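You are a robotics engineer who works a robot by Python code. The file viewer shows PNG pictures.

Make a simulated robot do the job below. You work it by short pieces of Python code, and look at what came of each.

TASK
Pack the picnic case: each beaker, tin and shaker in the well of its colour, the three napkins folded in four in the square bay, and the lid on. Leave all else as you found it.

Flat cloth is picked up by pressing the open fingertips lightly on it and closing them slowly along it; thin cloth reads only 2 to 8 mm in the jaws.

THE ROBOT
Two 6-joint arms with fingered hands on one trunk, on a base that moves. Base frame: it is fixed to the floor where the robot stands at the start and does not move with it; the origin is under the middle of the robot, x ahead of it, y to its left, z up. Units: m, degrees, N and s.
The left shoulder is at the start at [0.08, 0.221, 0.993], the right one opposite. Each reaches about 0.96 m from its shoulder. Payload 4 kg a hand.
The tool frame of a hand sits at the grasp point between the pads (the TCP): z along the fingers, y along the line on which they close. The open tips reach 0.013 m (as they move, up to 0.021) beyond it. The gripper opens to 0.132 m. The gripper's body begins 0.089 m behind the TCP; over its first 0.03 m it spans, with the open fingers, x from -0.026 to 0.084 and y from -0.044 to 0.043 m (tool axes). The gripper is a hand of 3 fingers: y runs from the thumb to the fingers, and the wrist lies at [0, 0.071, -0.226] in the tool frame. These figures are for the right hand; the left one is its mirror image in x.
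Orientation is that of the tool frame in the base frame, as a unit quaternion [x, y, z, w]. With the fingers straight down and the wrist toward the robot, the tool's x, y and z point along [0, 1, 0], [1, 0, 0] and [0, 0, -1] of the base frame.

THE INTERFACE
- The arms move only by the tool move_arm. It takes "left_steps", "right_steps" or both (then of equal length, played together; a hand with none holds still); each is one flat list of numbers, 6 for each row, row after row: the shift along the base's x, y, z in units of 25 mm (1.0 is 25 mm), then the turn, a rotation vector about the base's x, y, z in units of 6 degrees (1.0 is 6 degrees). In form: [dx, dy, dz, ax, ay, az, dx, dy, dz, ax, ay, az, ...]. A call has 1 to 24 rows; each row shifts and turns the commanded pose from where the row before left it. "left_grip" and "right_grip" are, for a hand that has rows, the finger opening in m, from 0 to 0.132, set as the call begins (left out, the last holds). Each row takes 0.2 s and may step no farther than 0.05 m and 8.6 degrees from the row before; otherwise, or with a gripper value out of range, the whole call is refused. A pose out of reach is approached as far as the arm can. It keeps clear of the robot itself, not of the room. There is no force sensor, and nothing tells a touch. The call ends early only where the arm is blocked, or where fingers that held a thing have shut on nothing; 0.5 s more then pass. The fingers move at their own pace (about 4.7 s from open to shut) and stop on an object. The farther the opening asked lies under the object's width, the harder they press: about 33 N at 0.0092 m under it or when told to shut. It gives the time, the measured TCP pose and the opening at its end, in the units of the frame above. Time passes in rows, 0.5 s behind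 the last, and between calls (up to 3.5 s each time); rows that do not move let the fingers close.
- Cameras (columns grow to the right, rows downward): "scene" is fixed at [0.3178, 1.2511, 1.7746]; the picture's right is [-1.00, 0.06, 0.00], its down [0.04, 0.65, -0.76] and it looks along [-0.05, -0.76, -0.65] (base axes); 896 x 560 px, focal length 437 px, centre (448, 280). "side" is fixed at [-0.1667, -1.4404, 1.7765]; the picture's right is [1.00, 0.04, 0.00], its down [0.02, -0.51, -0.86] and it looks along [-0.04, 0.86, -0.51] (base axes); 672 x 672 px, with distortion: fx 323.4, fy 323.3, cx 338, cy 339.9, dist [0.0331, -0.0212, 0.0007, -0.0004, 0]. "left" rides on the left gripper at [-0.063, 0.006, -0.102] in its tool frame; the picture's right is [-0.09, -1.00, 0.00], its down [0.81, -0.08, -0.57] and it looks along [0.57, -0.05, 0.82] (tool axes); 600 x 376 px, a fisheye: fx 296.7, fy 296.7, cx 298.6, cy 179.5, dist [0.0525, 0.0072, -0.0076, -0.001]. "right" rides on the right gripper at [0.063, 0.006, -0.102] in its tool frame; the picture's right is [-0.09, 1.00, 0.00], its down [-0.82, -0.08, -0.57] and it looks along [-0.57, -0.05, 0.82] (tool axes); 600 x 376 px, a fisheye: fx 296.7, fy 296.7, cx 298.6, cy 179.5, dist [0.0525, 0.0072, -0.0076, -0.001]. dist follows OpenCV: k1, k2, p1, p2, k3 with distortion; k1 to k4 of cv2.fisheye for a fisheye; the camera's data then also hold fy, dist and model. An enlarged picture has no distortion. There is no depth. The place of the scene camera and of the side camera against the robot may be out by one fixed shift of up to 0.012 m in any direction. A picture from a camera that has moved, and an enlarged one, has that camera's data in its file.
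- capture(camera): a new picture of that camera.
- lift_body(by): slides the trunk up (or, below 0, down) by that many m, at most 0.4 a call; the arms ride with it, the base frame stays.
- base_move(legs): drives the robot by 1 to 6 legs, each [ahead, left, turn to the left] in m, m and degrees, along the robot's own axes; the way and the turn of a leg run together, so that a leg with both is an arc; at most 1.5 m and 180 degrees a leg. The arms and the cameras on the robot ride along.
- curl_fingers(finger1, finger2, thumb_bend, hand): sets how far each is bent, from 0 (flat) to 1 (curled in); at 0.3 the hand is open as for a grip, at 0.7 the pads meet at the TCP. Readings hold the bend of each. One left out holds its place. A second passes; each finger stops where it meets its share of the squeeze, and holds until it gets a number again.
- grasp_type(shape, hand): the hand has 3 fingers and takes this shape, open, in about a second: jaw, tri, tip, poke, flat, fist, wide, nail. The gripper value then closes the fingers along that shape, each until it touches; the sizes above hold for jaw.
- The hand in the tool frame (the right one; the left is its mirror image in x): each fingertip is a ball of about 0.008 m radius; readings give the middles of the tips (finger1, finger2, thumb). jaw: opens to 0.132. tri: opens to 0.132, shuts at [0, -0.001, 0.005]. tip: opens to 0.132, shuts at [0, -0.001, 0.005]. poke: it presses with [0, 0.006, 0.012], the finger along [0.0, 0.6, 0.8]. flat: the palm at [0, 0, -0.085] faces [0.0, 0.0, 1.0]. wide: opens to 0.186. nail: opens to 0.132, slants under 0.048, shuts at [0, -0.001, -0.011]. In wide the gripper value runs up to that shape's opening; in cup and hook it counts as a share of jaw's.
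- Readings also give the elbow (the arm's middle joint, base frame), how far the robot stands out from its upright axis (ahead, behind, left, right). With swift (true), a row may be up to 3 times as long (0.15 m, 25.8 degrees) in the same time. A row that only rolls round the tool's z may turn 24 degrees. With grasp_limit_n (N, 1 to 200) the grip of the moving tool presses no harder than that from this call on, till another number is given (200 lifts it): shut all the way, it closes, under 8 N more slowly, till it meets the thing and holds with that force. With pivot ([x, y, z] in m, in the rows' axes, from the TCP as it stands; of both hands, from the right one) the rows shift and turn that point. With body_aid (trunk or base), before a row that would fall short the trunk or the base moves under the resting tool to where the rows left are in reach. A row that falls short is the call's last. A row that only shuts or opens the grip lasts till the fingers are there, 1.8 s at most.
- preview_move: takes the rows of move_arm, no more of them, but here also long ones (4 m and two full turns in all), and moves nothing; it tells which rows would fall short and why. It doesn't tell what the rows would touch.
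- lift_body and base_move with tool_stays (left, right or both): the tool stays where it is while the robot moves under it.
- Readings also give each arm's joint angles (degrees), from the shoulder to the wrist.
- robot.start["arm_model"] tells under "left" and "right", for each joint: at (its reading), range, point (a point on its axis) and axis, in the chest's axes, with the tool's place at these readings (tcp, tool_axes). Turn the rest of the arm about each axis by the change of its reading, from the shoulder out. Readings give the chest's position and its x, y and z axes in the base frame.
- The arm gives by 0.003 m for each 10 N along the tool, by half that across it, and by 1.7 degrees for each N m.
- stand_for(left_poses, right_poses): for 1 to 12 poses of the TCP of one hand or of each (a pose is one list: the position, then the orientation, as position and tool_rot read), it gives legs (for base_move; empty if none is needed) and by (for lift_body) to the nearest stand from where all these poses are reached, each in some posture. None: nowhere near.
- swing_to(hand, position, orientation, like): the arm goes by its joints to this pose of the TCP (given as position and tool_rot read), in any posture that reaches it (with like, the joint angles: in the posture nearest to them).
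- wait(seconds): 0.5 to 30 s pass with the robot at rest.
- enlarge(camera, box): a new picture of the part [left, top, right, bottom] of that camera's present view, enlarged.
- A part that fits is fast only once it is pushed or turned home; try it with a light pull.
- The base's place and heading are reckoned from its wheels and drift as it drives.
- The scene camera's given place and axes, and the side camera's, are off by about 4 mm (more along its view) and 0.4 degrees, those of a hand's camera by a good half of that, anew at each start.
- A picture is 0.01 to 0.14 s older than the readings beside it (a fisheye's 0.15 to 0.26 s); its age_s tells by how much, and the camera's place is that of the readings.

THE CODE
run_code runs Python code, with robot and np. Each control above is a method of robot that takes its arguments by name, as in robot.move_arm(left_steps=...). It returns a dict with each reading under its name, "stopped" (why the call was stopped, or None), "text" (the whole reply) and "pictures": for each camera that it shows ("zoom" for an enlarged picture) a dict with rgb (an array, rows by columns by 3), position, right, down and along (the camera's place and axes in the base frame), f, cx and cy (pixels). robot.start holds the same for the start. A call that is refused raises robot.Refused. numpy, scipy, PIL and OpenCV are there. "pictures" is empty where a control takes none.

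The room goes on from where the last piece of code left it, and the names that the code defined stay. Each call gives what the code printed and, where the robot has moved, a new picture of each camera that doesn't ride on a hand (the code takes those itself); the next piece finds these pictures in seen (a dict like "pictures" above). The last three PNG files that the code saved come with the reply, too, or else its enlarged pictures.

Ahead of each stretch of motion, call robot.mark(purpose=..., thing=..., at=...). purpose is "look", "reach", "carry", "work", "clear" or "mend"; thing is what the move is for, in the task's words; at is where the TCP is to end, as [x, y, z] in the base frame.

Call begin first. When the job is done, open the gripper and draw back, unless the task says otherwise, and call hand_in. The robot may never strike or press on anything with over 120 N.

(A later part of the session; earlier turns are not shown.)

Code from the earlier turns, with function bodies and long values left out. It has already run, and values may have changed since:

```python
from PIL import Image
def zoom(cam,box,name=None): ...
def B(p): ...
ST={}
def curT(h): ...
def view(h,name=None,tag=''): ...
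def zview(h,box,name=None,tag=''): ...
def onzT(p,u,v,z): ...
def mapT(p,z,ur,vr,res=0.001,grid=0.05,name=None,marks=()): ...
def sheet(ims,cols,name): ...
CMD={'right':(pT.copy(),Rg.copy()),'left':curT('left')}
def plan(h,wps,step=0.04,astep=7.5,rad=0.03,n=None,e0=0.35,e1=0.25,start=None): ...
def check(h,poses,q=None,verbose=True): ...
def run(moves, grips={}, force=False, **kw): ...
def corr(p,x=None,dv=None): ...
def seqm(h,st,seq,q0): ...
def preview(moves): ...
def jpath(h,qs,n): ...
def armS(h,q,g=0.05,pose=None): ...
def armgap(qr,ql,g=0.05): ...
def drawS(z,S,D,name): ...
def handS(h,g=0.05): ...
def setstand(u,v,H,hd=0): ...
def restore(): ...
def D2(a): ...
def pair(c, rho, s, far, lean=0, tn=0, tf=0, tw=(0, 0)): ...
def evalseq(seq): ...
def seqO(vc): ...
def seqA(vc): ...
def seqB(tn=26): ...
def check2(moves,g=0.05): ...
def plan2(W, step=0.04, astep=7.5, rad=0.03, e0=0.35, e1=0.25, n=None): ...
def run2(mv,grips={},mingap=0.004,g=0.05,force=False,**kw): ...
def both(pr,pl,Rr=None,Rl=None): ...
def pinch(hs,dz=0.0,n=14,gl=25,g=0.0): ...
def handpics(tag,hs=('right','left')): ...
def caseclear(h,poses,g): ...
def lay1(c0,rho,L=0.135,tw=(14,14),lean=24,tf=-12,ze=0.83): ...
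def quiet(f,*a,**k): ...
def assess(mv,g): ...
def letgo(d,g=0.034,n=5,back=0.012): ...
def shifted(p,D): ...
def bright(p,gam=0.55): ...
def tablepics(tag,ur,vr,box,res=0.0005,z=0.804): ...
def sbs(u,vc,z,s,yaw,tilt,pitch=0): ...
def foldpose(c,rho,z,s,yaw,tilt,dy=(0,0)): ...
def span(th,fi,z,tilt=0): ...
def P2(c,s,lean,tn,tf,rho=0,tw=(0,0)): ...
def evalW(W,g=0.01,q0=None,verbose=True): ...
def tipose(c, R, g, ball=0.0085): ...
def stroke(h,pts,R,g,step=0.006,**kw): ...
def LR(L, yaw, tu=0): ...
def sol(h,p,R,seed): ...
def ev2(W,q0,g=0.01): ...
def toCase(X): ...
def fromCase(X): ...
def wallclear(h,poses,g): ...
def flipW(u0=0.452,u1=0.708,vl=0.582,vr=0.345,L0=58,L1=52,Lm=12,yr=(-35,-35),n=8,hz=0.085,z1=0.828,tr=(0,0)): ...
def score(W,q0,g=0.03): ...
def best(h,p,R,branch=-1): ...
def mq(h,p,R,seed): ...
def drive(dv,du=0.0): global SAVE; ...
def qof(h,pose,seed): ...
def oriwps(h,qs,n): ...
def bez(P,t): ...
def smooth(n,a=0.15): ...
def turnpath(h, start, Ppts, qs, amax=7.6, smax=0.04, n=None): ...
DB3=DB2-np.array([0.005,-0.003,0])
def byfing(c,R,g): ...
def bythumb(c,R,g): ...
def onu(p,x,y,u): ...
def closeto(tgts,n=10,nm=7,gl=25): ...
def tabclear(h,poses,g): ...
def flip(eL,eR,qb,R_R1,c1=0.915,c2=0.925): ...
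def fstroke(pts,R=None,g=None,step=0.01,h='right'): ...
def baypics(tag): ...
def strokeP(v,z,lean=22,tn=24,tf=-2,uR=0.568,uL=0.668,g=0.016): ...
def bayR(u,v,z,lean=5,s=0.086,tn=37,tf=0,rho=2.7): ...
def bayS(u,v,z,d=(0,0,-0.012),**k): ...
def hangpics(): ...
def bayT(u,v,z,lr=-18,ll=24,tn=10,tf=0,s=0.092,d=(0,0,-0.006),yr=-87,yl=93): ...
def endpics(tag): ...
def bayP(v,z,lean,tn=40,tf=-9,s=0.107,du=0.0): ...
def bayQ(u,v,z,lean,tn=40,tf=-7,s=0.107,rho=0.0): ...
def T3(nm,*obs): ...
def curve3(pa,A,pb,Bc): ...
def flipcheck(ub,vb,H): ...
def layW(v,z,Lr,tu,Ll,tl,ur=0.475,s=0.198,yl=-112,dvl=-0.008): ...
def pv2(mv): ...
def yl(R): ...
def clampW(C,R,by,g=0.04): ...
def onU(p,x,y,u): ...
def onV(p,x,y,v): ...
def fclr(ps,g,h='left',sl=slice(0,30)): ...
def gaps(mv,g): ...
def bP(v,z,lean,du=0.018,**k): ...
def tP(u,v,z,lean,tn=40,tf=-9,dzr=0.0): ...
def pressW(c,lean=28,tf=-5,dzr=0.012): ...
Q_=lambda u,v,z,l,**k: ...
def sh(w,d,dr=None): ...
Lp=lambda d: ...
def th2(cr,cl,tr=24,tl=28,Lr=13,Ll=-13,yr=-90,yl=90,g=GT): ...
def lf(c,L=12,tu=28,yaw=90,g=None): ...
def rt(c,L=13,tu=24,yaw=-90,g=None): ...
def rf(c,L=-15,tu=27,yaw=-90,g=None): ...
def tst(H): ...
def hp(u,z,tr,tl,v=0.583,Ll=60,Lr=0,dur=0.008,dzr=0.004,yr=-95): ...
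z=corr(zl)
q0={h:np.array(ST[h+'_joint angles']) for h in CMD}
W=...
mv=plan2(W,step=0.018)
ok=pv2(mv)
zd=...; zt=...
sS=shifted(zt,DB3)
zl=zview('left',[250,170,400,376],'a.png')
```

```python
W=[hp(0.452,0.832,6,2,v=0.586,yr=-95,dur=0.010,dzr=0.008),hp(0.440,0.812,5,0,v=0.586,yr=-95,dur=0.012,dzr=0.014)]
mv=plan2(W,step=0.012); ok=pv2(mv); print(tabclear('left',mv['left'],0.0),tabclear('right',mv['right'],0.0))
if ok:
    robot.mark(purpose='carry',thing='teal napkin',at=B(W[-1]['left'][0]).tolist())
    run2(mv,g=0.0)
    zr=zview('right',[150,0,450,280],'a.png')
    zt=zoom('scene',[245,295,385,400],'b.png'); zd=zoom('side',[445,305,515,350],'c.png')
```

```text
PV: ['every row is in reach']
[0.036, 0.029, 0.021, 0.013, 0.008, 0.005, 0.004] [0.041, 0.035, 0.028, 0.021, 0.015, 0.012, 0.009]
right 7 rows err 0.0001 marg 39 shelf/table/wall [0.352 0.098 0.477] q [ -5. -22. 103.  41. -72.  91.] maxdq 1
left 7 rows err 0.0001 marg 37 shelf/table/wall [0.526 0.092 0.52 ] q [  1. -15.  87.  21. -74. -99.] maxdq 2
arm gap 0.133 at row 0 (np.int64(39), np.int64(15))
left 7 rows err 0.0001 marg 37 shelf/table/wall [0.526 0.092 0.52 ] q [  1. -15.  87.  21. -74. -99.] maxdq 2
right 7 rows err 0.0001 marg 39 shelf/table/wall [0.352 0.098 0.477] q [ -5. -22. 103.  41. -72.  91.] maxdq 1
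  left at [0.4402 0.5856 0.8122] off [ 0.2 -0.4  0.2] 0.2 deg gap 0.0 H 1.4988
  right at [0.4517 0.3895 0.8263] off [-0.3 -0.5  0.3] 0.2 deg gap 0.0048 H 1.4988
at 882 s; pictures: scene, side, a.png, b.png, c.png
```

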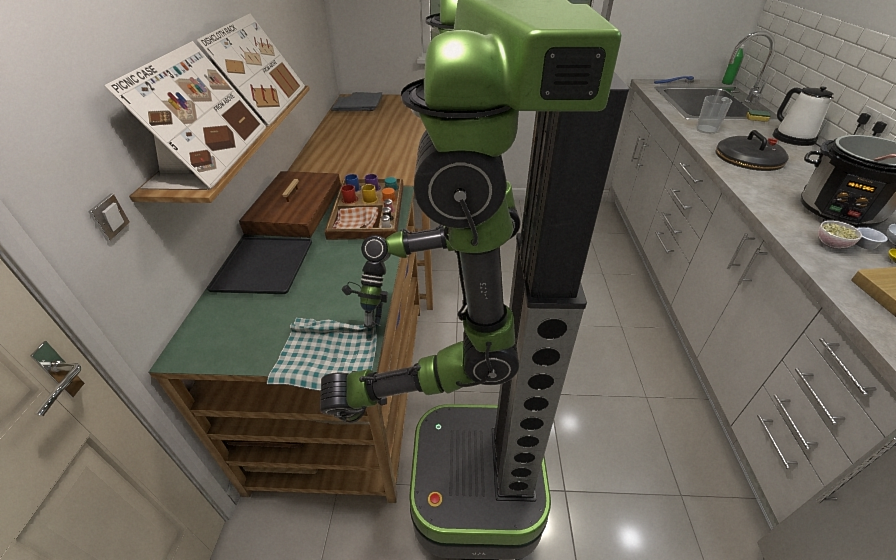

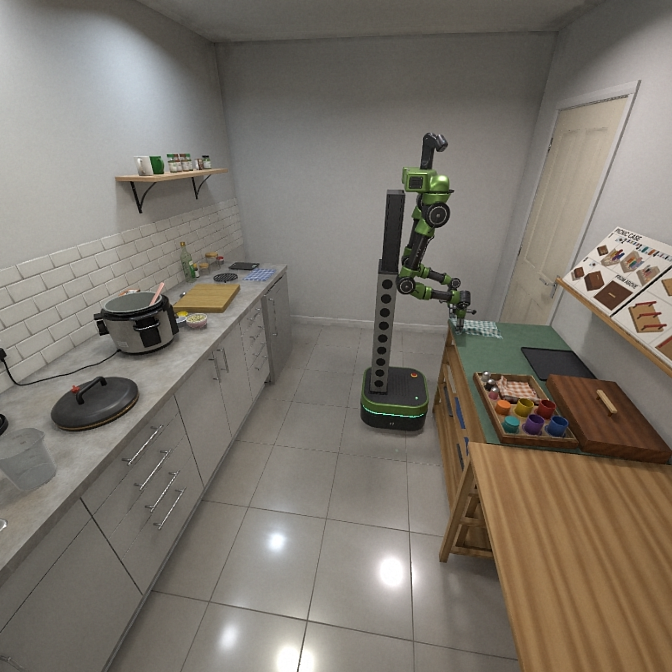

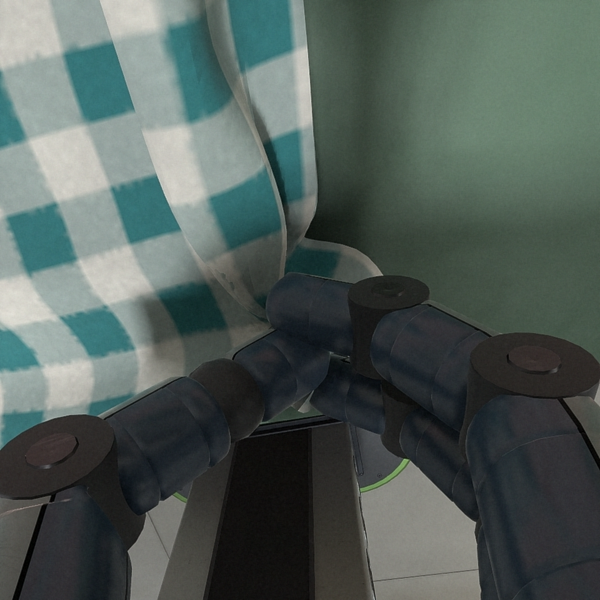

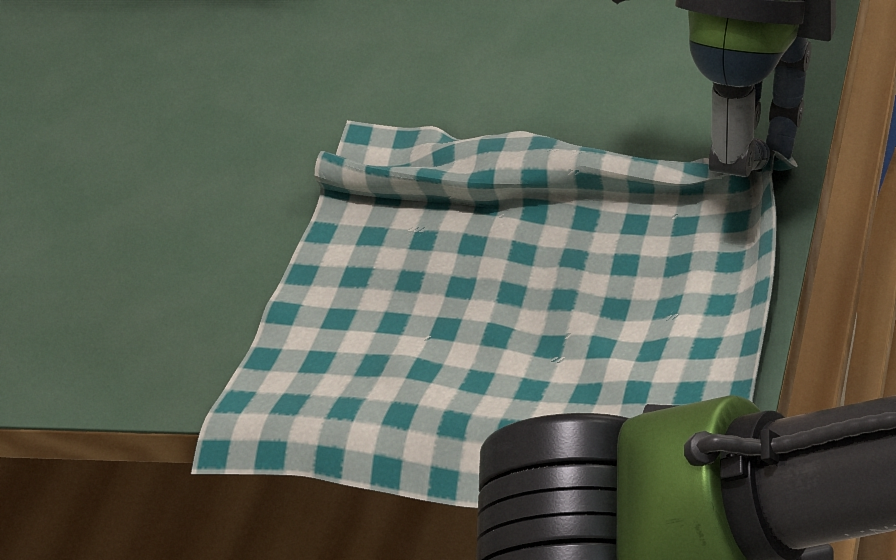

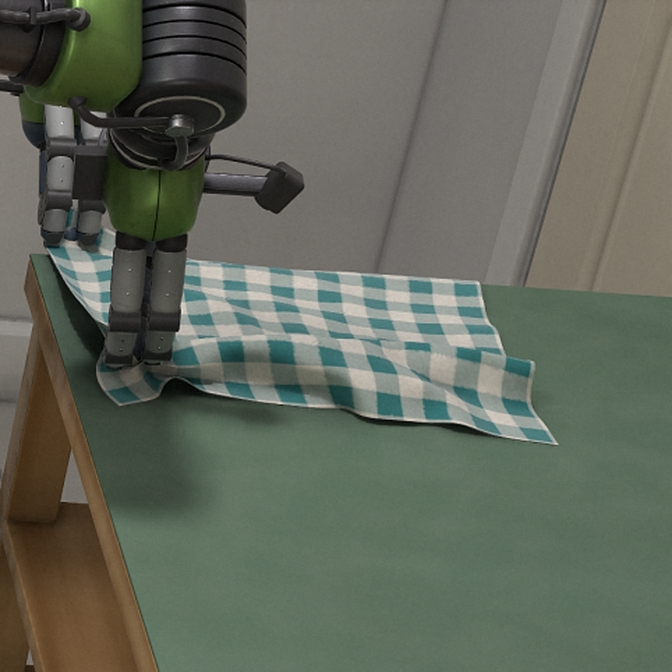

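```python
R_S2=LR(-12,-92,3)
a=byfing([0.452,0.377,0.823],R_S2,0.02)
pr_=plan('right',[a],n=6); mv={'right':pr_}; ok=pv2(mv); check('right',pr_)
for v in (0.375,0.33): 
    x=byfing([0.452,v,0.808],R_S2,0.02); print(mq('right',*x,ST['right_joint angles']))
pv2({'right':pr_+plan('right',[byfing([0.452,0.375,0.8078],R_S2,0.02),byfing([0.452,0.33,0.8078],R_S2,0.02)],start=a,n=8)})
if ok:
    robot.mark(purpose='work',thing='teal napkin',at=B(a[0]).tolist())
    run(mv,{'right':0.02},force=True)
    zr=zview('right',[150,0,450,280],'a.png'); vr=view('right',None,'t14'); mapT(corr(vr),0.803,(0.40,0.54),(0.28,0.46),res=0.0003,grid=0.01,name='b.png'); zd=zoom('side',[445,305,515,350],'c.png')
```

```text
PV: ['every row is in reach']
right 6 rows err 0.0000 marg 32 shelf/table/wall [0.364 0.098 0.497] q [  5. -20. 100.  53. -83.  80.] maxdq 3
(33, array([  5.2817, -18.9269,   0.    ,  96.5978,  52.884 , -81.9318,  77.546 ]))
(24, array([ 15.7368, -17.9033,   0.    ,  95.8341,  51.0922, -90.1494,  71.4454]))
PV: ['every row is in reach']
right 6 rows err 0.0000 marg 32 shelf/table/wall [0.364 0.098 0.497] q [  5. -20. 100.  53. -83.  80.] maxdq 3
  right at [0.4532 0.3932 0.8323] off [ 0.8 -0.8  0.5] 0.3 deg gap 0.0194 H 1.4988
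at 883 s; pictures: scene, side, a.png, b.png, c.png
```

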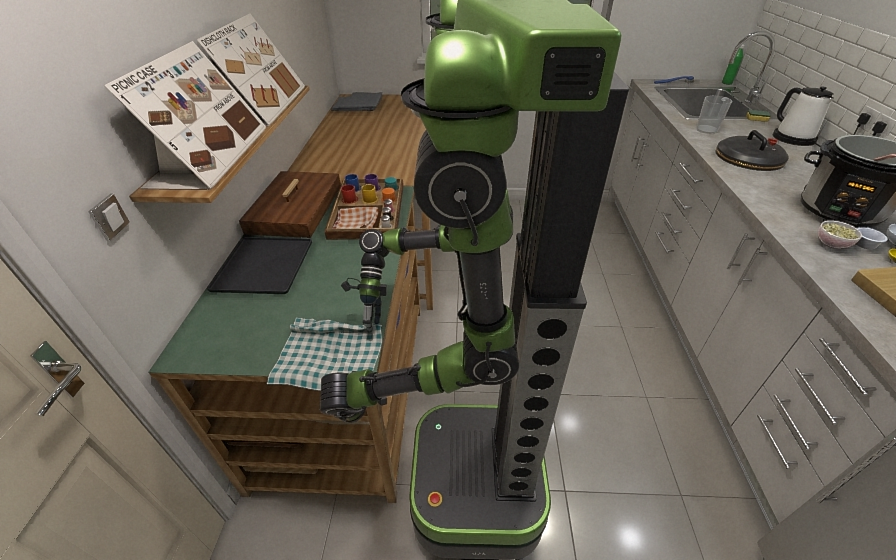

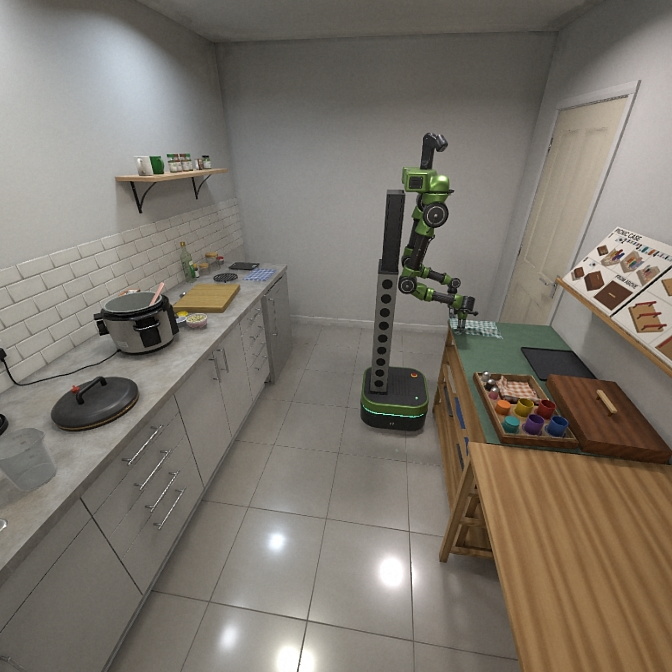

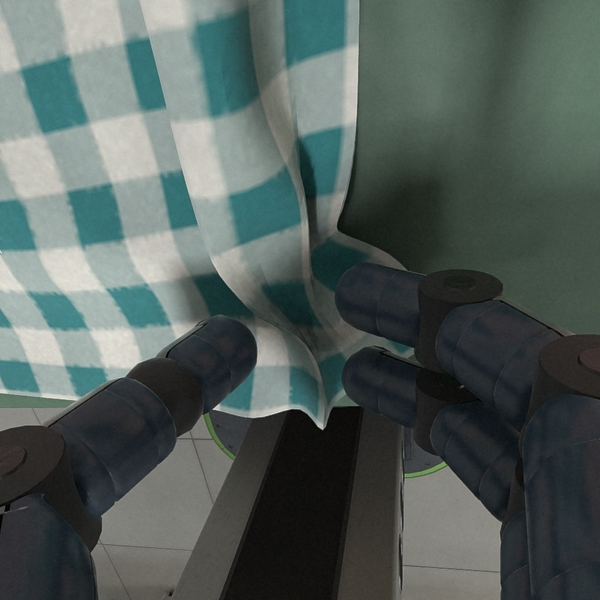

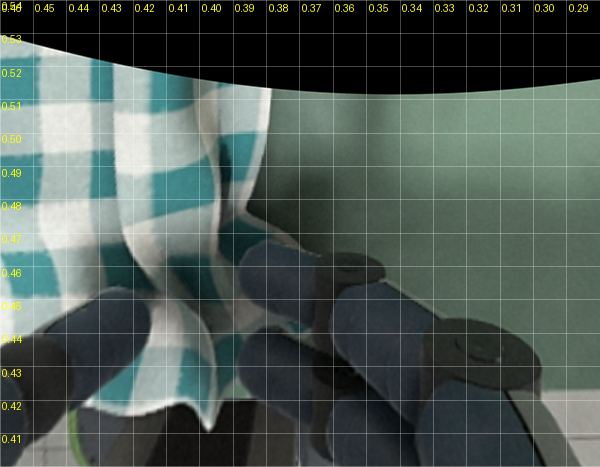

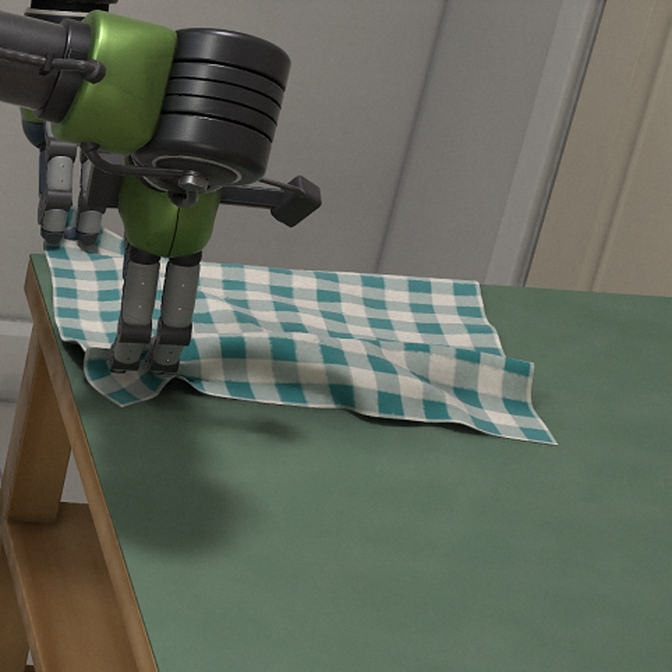

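```python
sS=shifted(zoom('scene',[245,295,385,400]),DB3); print('BR',onzT(sS,347,121,0.803).round(4))
ZS=0.8074
F=lambda u,v,z,R=R_S2: byfing([u,v,z],R,0.02)
p1=plan('right',[F(0.450,0.374,ZS)],n=4); p2=plan('right',[F(0.446,0.332,ZS)],step=0.009,start=p1[-1])
p3=plan('right',[F(0.446,0.330,0.835),F(0.60,0.345,0.86),F(0.680,0.366,0.835)],step=0.04,start=p2[-1],rad=0.02)
pr_=p1+p2+p3; print(len(pr_)); ok=pv2({'right':pr_})
if ok:
    robot.mark(purpose='work',thing='teal napkin',at=B(p3[-1][0]).tolist())
    run({'right':pr_},force=True)
    vr=view('right','a.png','t15'); mapT(corr(vr),0.803,(0.40,0.76),(0.26,0.62),res=0.0005,grid=0.02,name='b.png'); zt=zoom('scene',[245,295,385,400],'c.png')
```

```text
BR [0.7023 0.3456 0.803 ]
20
PV: ['every row is in reach']
right 20 rows err 0.0001 marg 22 shelf/table/wall [0.148 0.086 0.269] q [  5.  16.  64.  53. -82.  79.] maxdq 8
  right at [0.6811 0.3828 0.8436] off [ 0.7 -0.2 -0.2] 0.2 deg gap 0.0189 H 1.4988
at 888 s; pictures: scene, side, a.png, b.png, c.png
```

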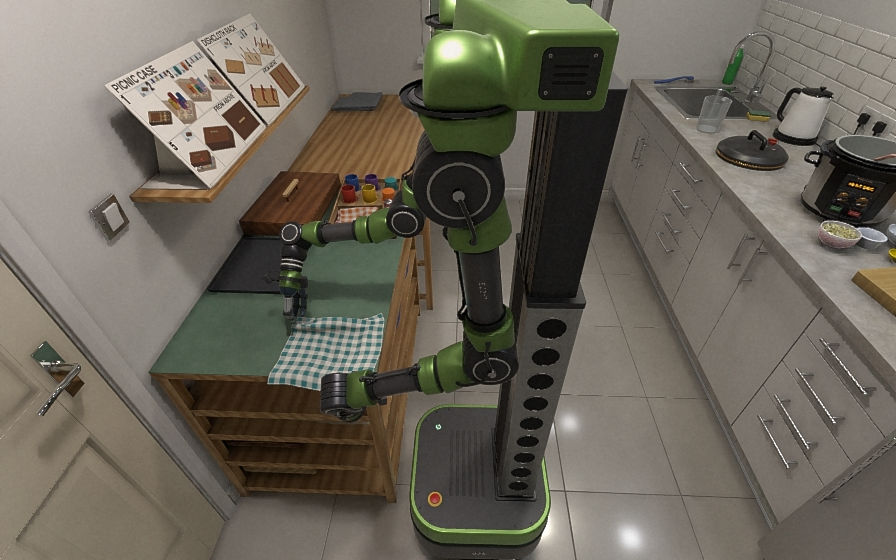

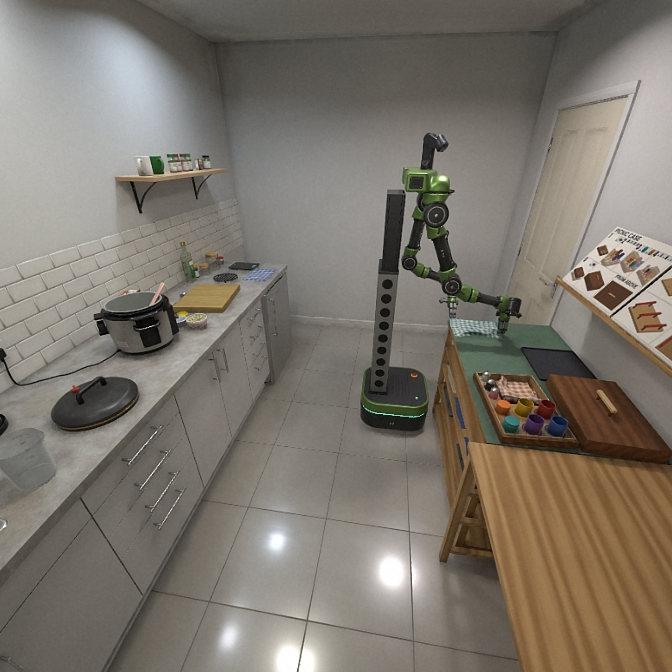

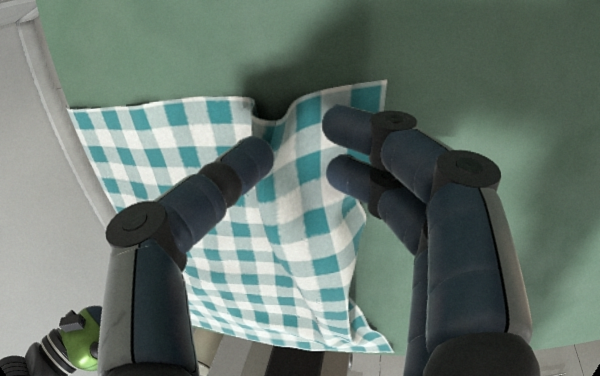

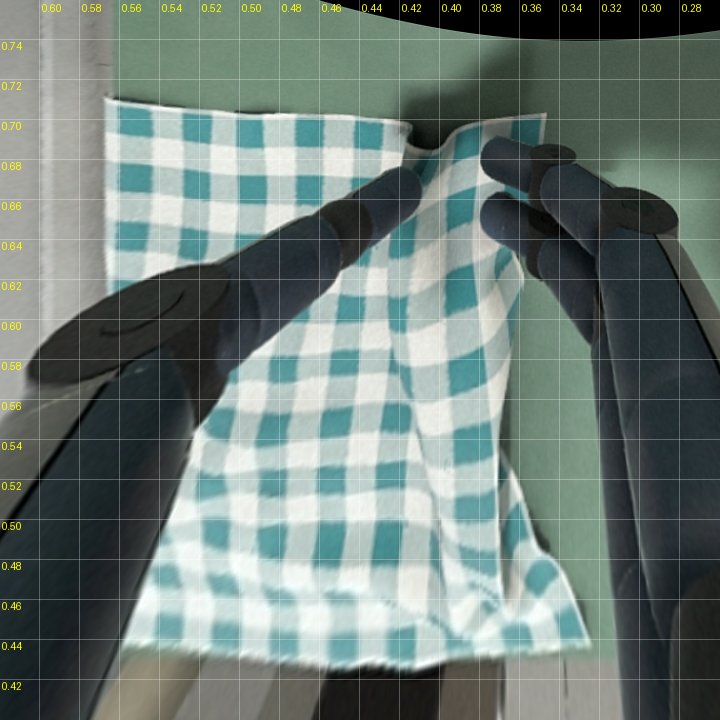

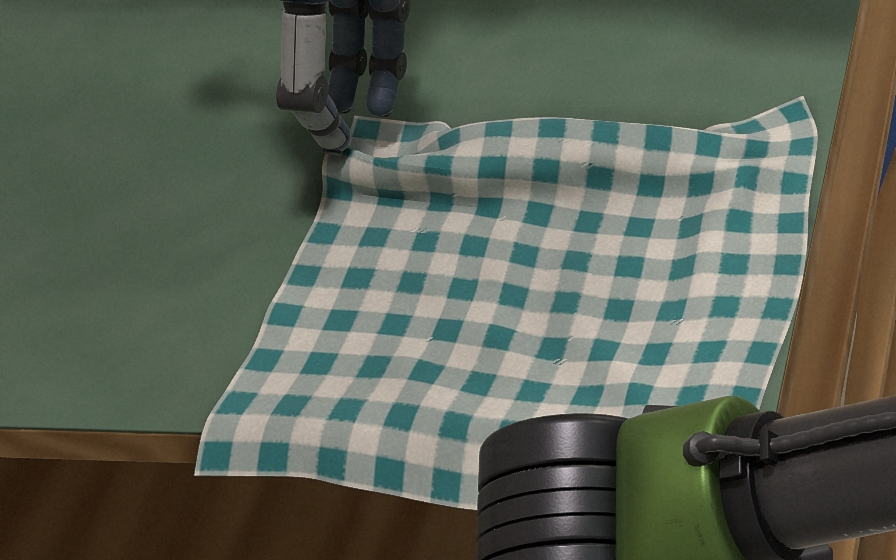

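```python
p1=plan('right',[F(0.680,0.362,ZS)],step=0.012); p2=plan('right',[F(0.681,0.328,ZS)],step=0.009,start=p1[-1])
p3=plan('right',[F(0.675,0.328,0.835),F(0.565,0.355,0.85)],step=0.03,start=p2[-1],rad=0.02)
pr_=p1+[p1[-1]]+p2+p3; print(len(pr_)); ok=pv2({'right':pr_})
if ok:
    robot.mark(purpose='work',thing='teal napkin',at=B(p3[-1][0]).tolist())
    run({'right':pr_},force=True)
    vr=view('right','a.png','t16'); zd=zoom('side',[445,305,515,350],'b.png'); zt=zoom('scene',[245,295,385,400],'c.png')
```

```text
19
PV: ['every row is in reach']
right 19 rows err 0.0001 marg 26 shelf/table/wall [0.15  0.085 0.268] q [  7.  -4.  90.  52. -89.  83.] maxdq 8
  right at [0.5665 0.3713 0.8585] off [ 1.1 -0.7 -0.3] 0.3 deg gap 0.0189 H 1.4988
at 892 s; pictures: scene, side, a.png, b.png, c.png
```

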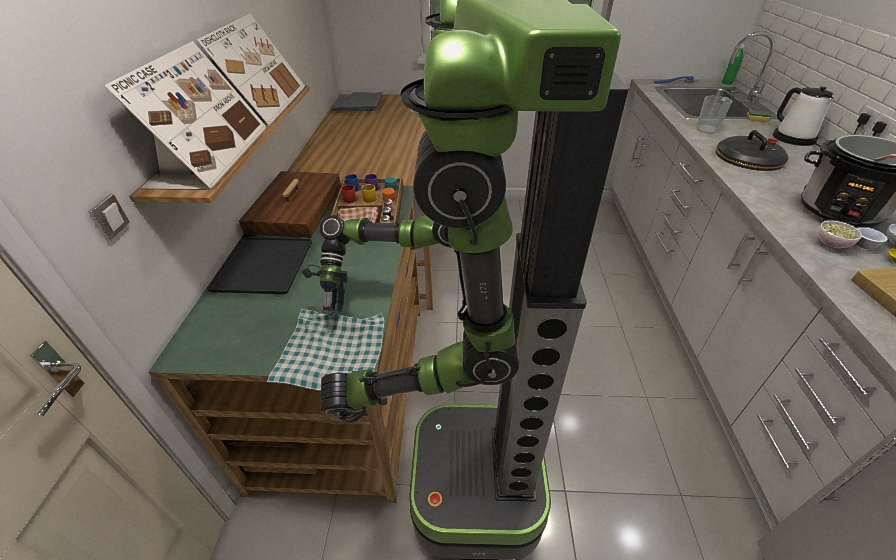

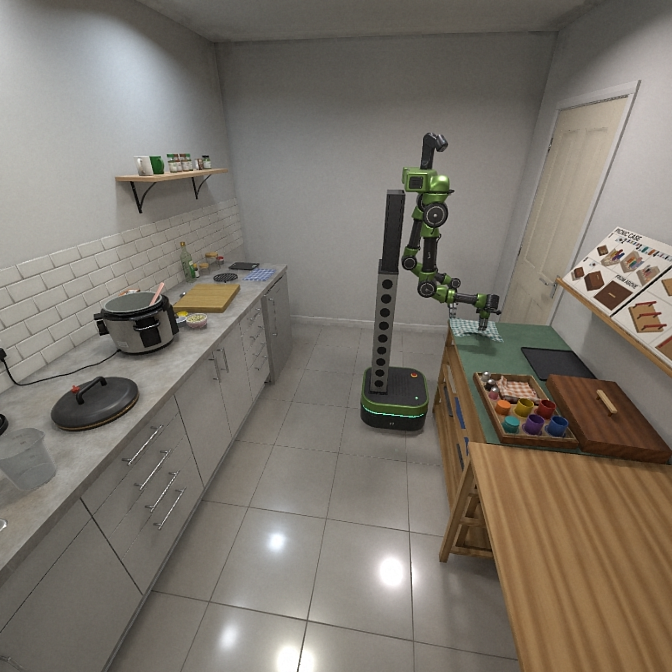

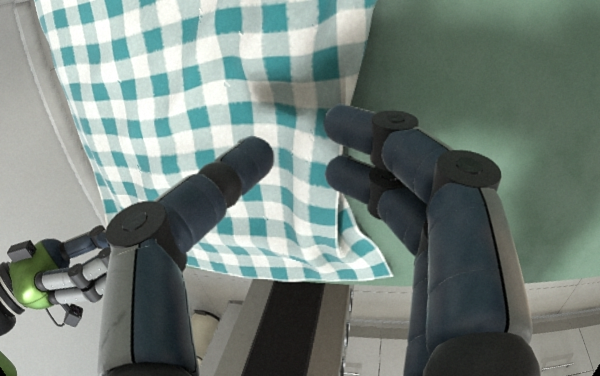

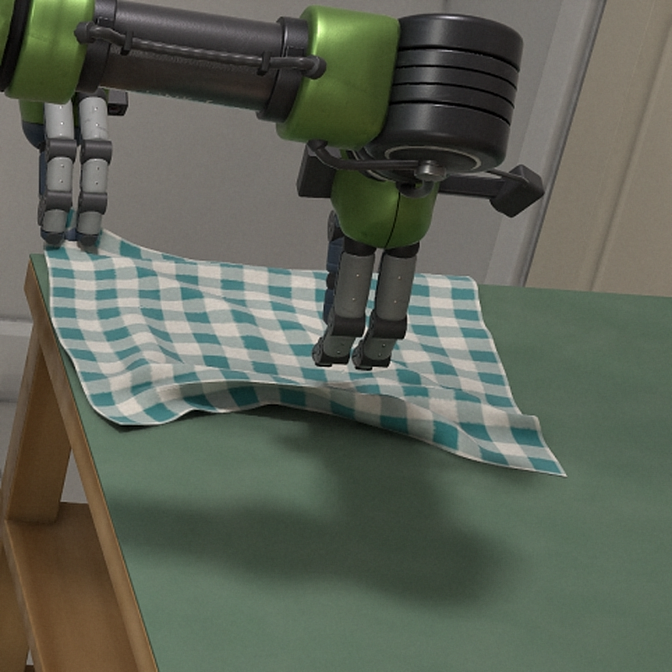

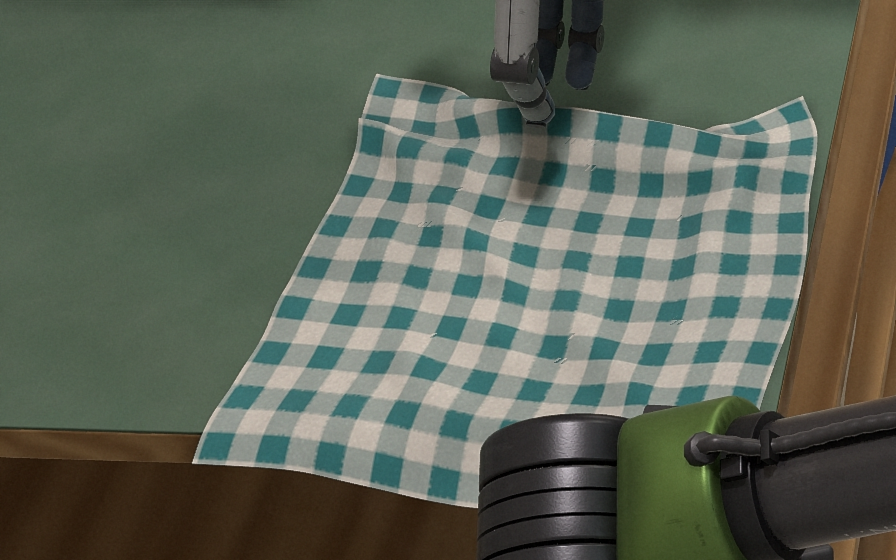

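```python
zd=zoom('side',[455,325,505,350],'b.png'); zr=zview('right',[250,0,450,300],'a.png'); mapT(corr(vr),0.812,(0.40,0.66),(0.28,0.50),res=0.0004,grid=0.02,name='c.png');
```

```text
at 892 s; pictures: b.png, a.png, c.png
```

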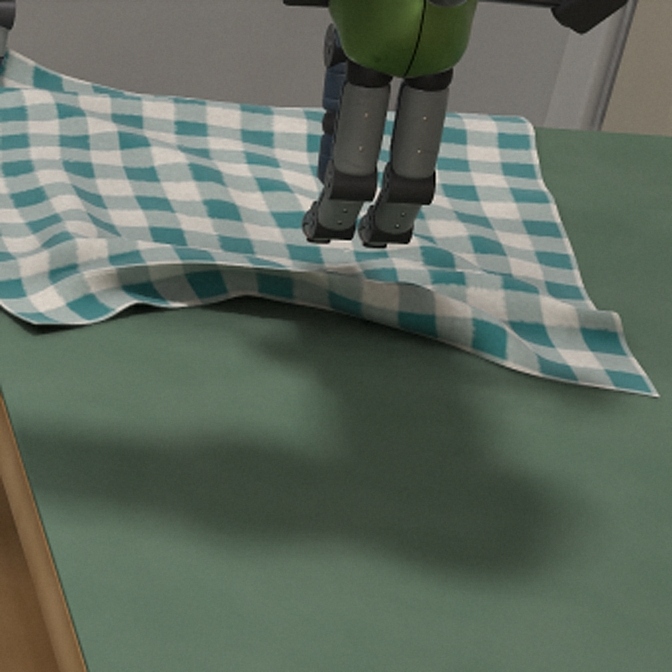

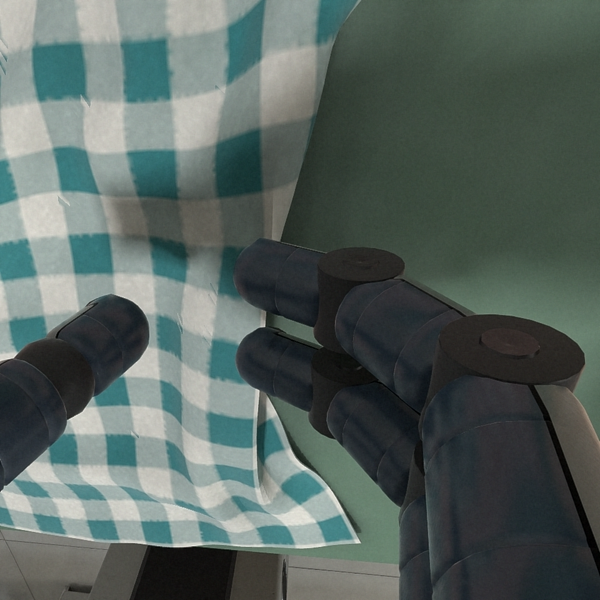

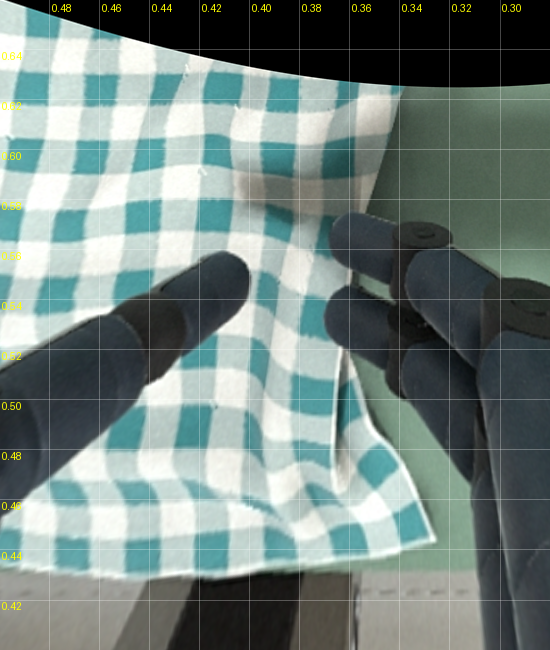

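```python
R_S3=LR(-22,-90,3); F3=lambda u,v,z: byfing([u,v,z],R_S3,0.03)
pr_=plan('right',[F3(0.553,0.333,0.838),F3(0.548,0.340,0.821),F3(0.548,0.383,0.8165)],step=0.012,rad=0.008)
print(len(pr_)); ok=pv2({'right':pr_}); check('right',pr_); print(mq('right',*F3(0.548,0.333,ZS),ST['right_joint angles']))
if ok:
    robot.mark(purpose='work',thing='teal napkin',at=B(pr_[-1][0]).tolist())
    run({'right':pr_},{'right':0.03},force=True)
    zd=zoom('side',[455,325,505,350],'b.png'); zr=zview('right',[250,0,450,300],'a.png')
```

```text
9
PV: ['every row is in reach']
right 9 rows err 0.0001 marg 19 shelf/table/wall [0.253 0.093 0.387] q [  8.  -4.  81.  62. -88.  74.] maxdq 4
(21, array([ 16.2892,  -1.7909,   0.    ,  77.673 ,  59.9219, -93.8457,  68.729 ]))
right 9 rows err 0.0001 marg 19 shelf/table/wall [0.253 0.093 0.387] q [  8.  -4.  81.  62. -88.  74.] maxdq 4
  right at [0.5488 0.4018 0.8296] off [ 1.1 -1.2 -0.3] 0.1 deg gap 0.0282 H 1.4988
at 894 s; pictures: scene, side, b.png, a.png
```

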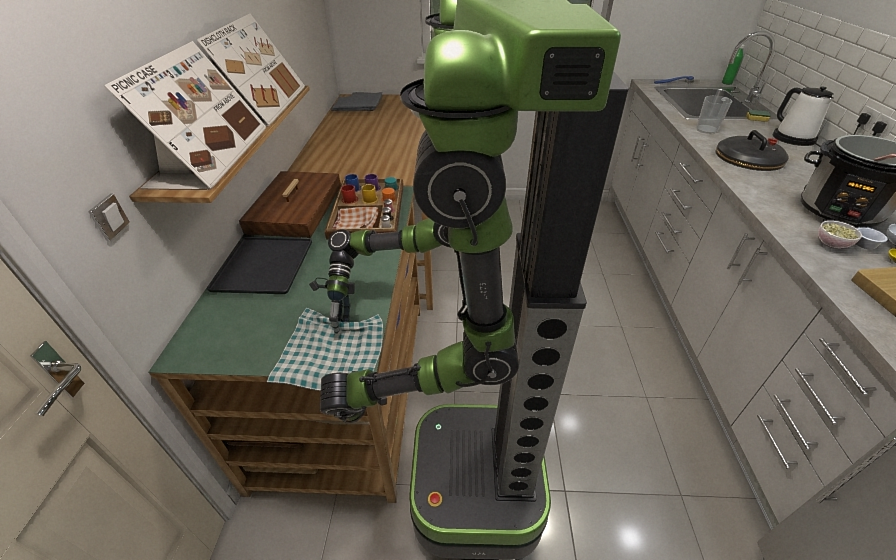

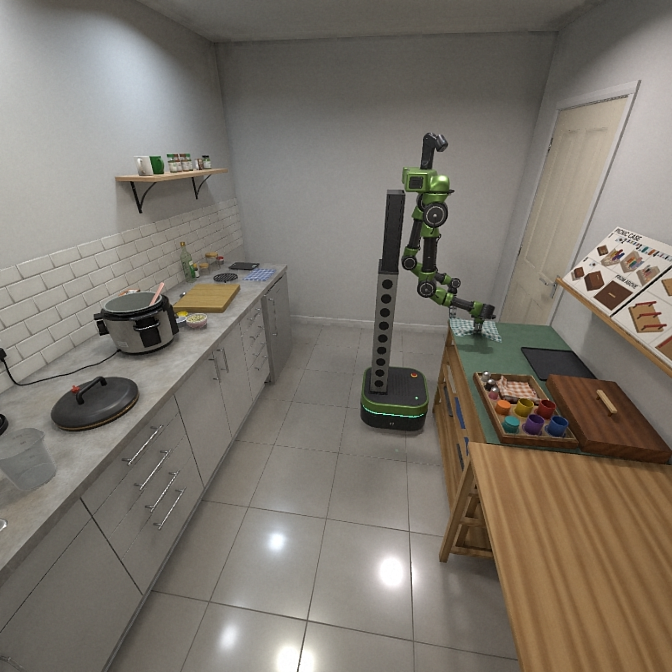

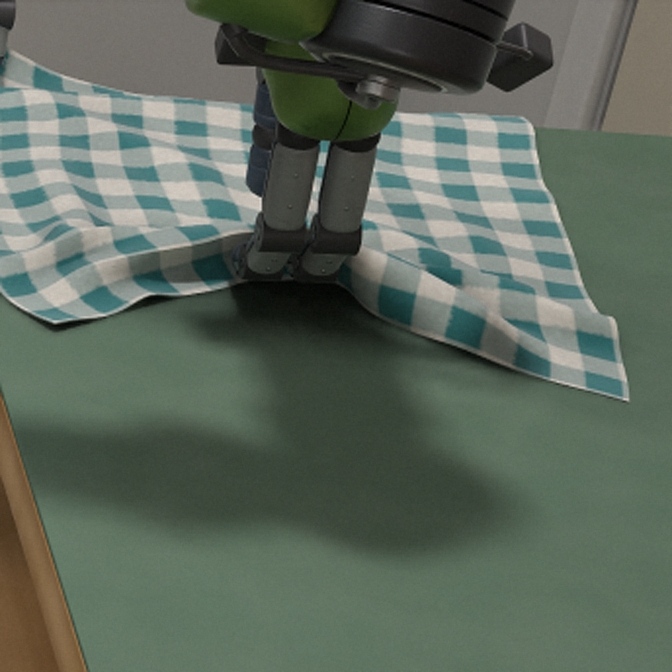

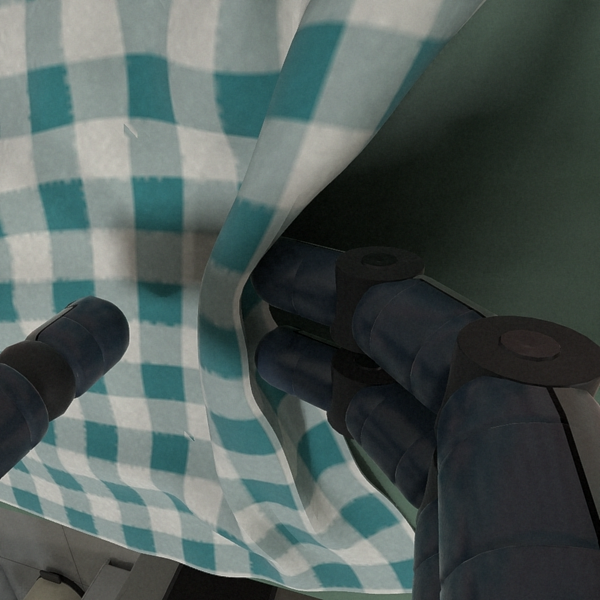

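```python
zd=zoom('side',[466,331,490,343],'b.png'); zr=zview('right',[310,90,410,240],'a.png')
p,R=curT('right'); print([(p+R@np.array(t)).round(4) for t in ST['right_fingertips']])
vr=view('right',None,'t17'); mapT(corr(vr),0.803,(0.40,0.66),(0.28,0.50),res=0.0004,grid=0.02,name='c.png');
```

```text
[array([0.5602, 0.3822, 0.8153]), array([0.5372, 0.382 , 0.8167]), array([0.5493, 0.4252, 0.8341])]
at 894 s; pictures: b.png, a.png, c.png
```

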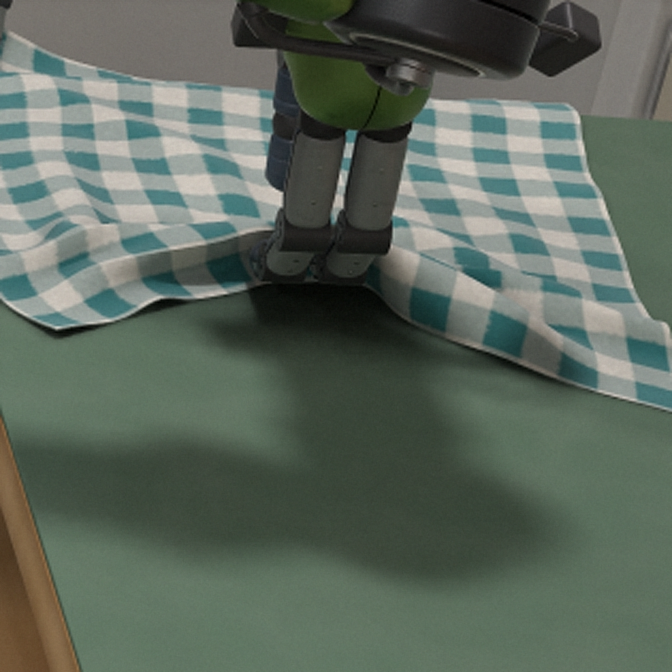

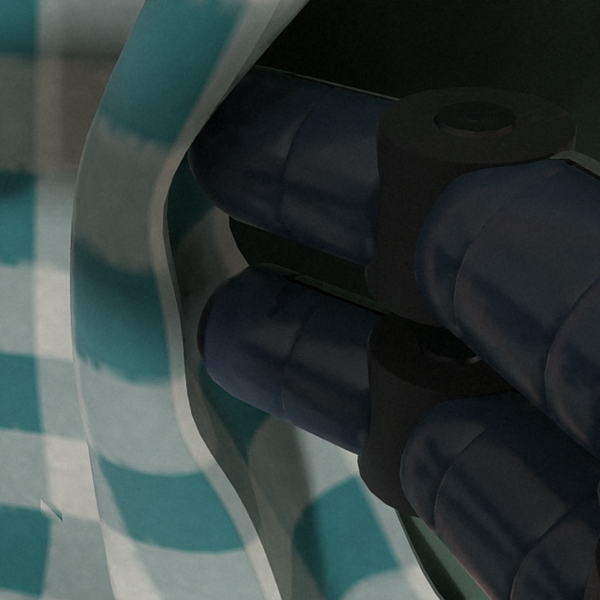

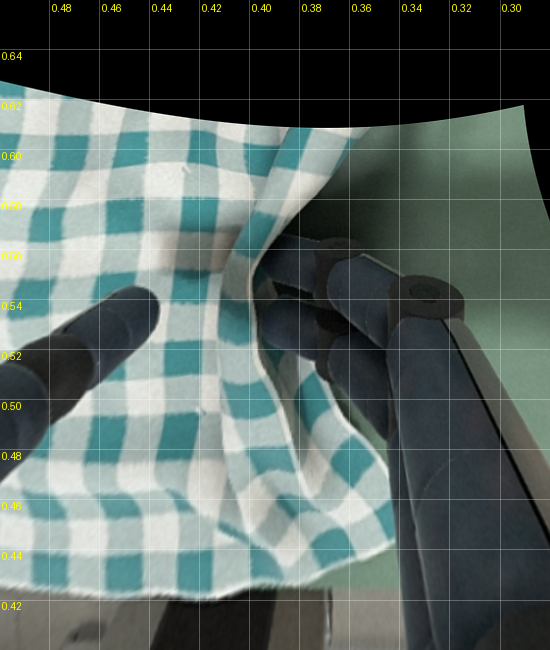

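```python
p1=plan('right',[F3(0.530,0.377,0.817),F3(0.505,0.376,0.815),F3(0.503,0.378,ZS)],step=0.012,rad=0.004)
p2=plan('right',[F3(0.499,0.328,ZS)],step=0.010,start=p1[-1])
p3=plan('right',[F3(0.505,0.326,0.835),F3(0.62,0.34,0.852)],step=0.03,start=p2[-1],rad=0.02)
pr_=p1+p2+p3; print(len(pr_)); ok=pv2({'right':pr_}); check('right',pr_)
if ok:
    robot.mark(purpose='work',thing='teal napkin',at=B(p3[-1][0]).tolist())
    run({'right':pr_},force=True)
    vr=view('right','a.png','t18'); zd=zoom('side',[445,305,515,350],'b.png'); zt=zoom('scene',[245,295,385,400],'c.png')
```

```text
22
PV: ['every row is in reach']
right 22 rows err 0.0001 marg 17 shelf/table/wall [0.198 0.084 0.329] q [ 13.   7.  75.  61. -94.  76.] maxdq 4
right 22 rows err 0.0001 marg 17 shelf/table/wall [0.198 0.084 0.329] q [ 13.   7.  75.  61. -94.  76.] maxdq 4
  right at [0.6202 0.3587 0.8646] off [ 0.5 -1.2 -0.8] 0.2 deg gap 0.0286 H 1.4988
at 899 s; pictures: scene, side, a.png, b.png, c.png
```

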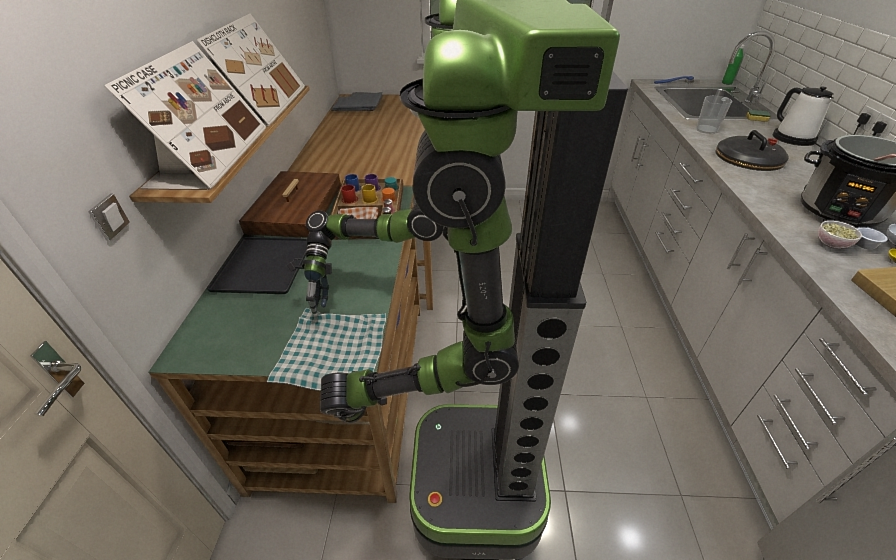

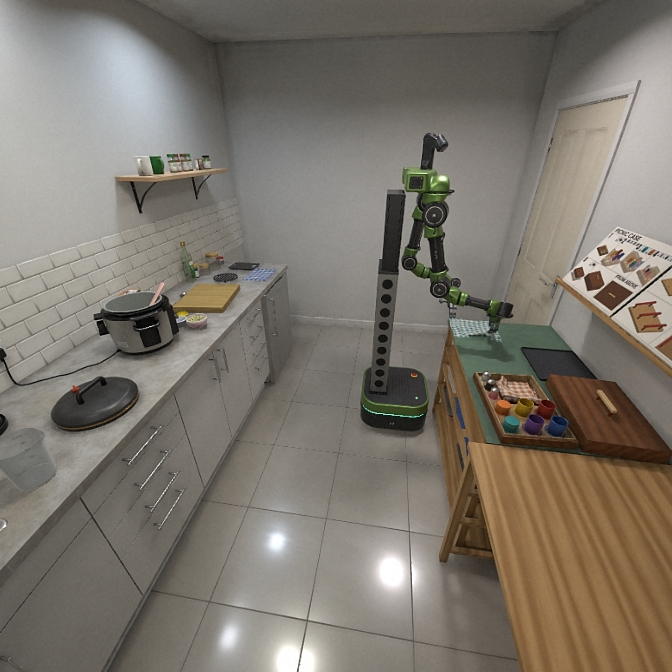

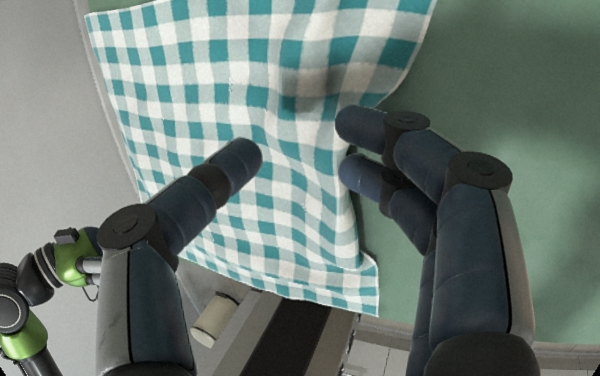

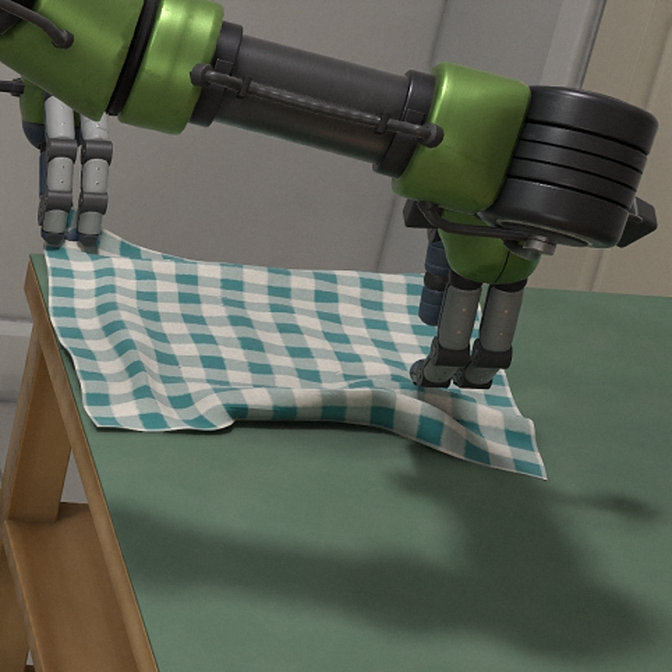

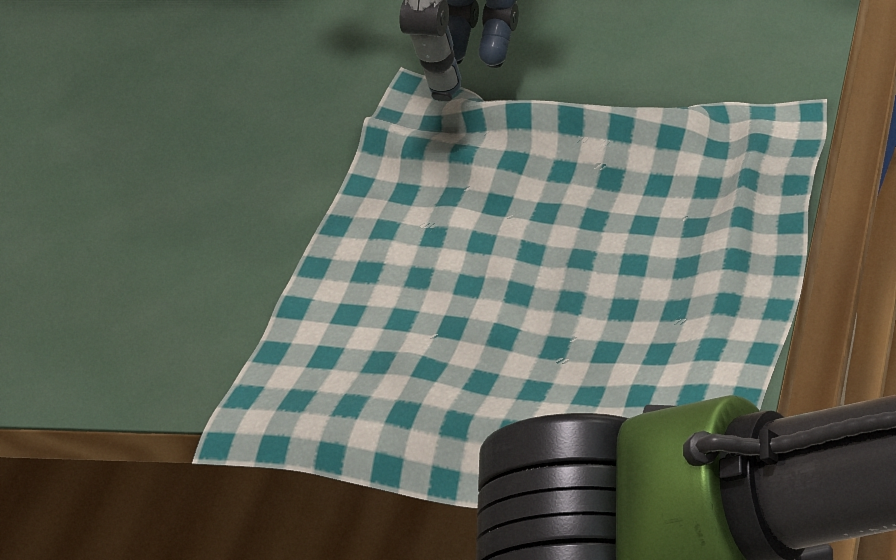

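```python
mapT(corr(vr),0.804,(0.40,0.72),(0.26,0.50),res=0.0004,grid=0.02,name='a.png'); mapT(shifted(zt,DB3),0.804,(0.40,0.74),(0.26,0.62),res=0.0005,grid=0.02,name='b.png'); zd=zoom('side',[455,325,505,350],'c.png')
```

```text
at 899 s; pictures: a.png, b.png, c.png
```

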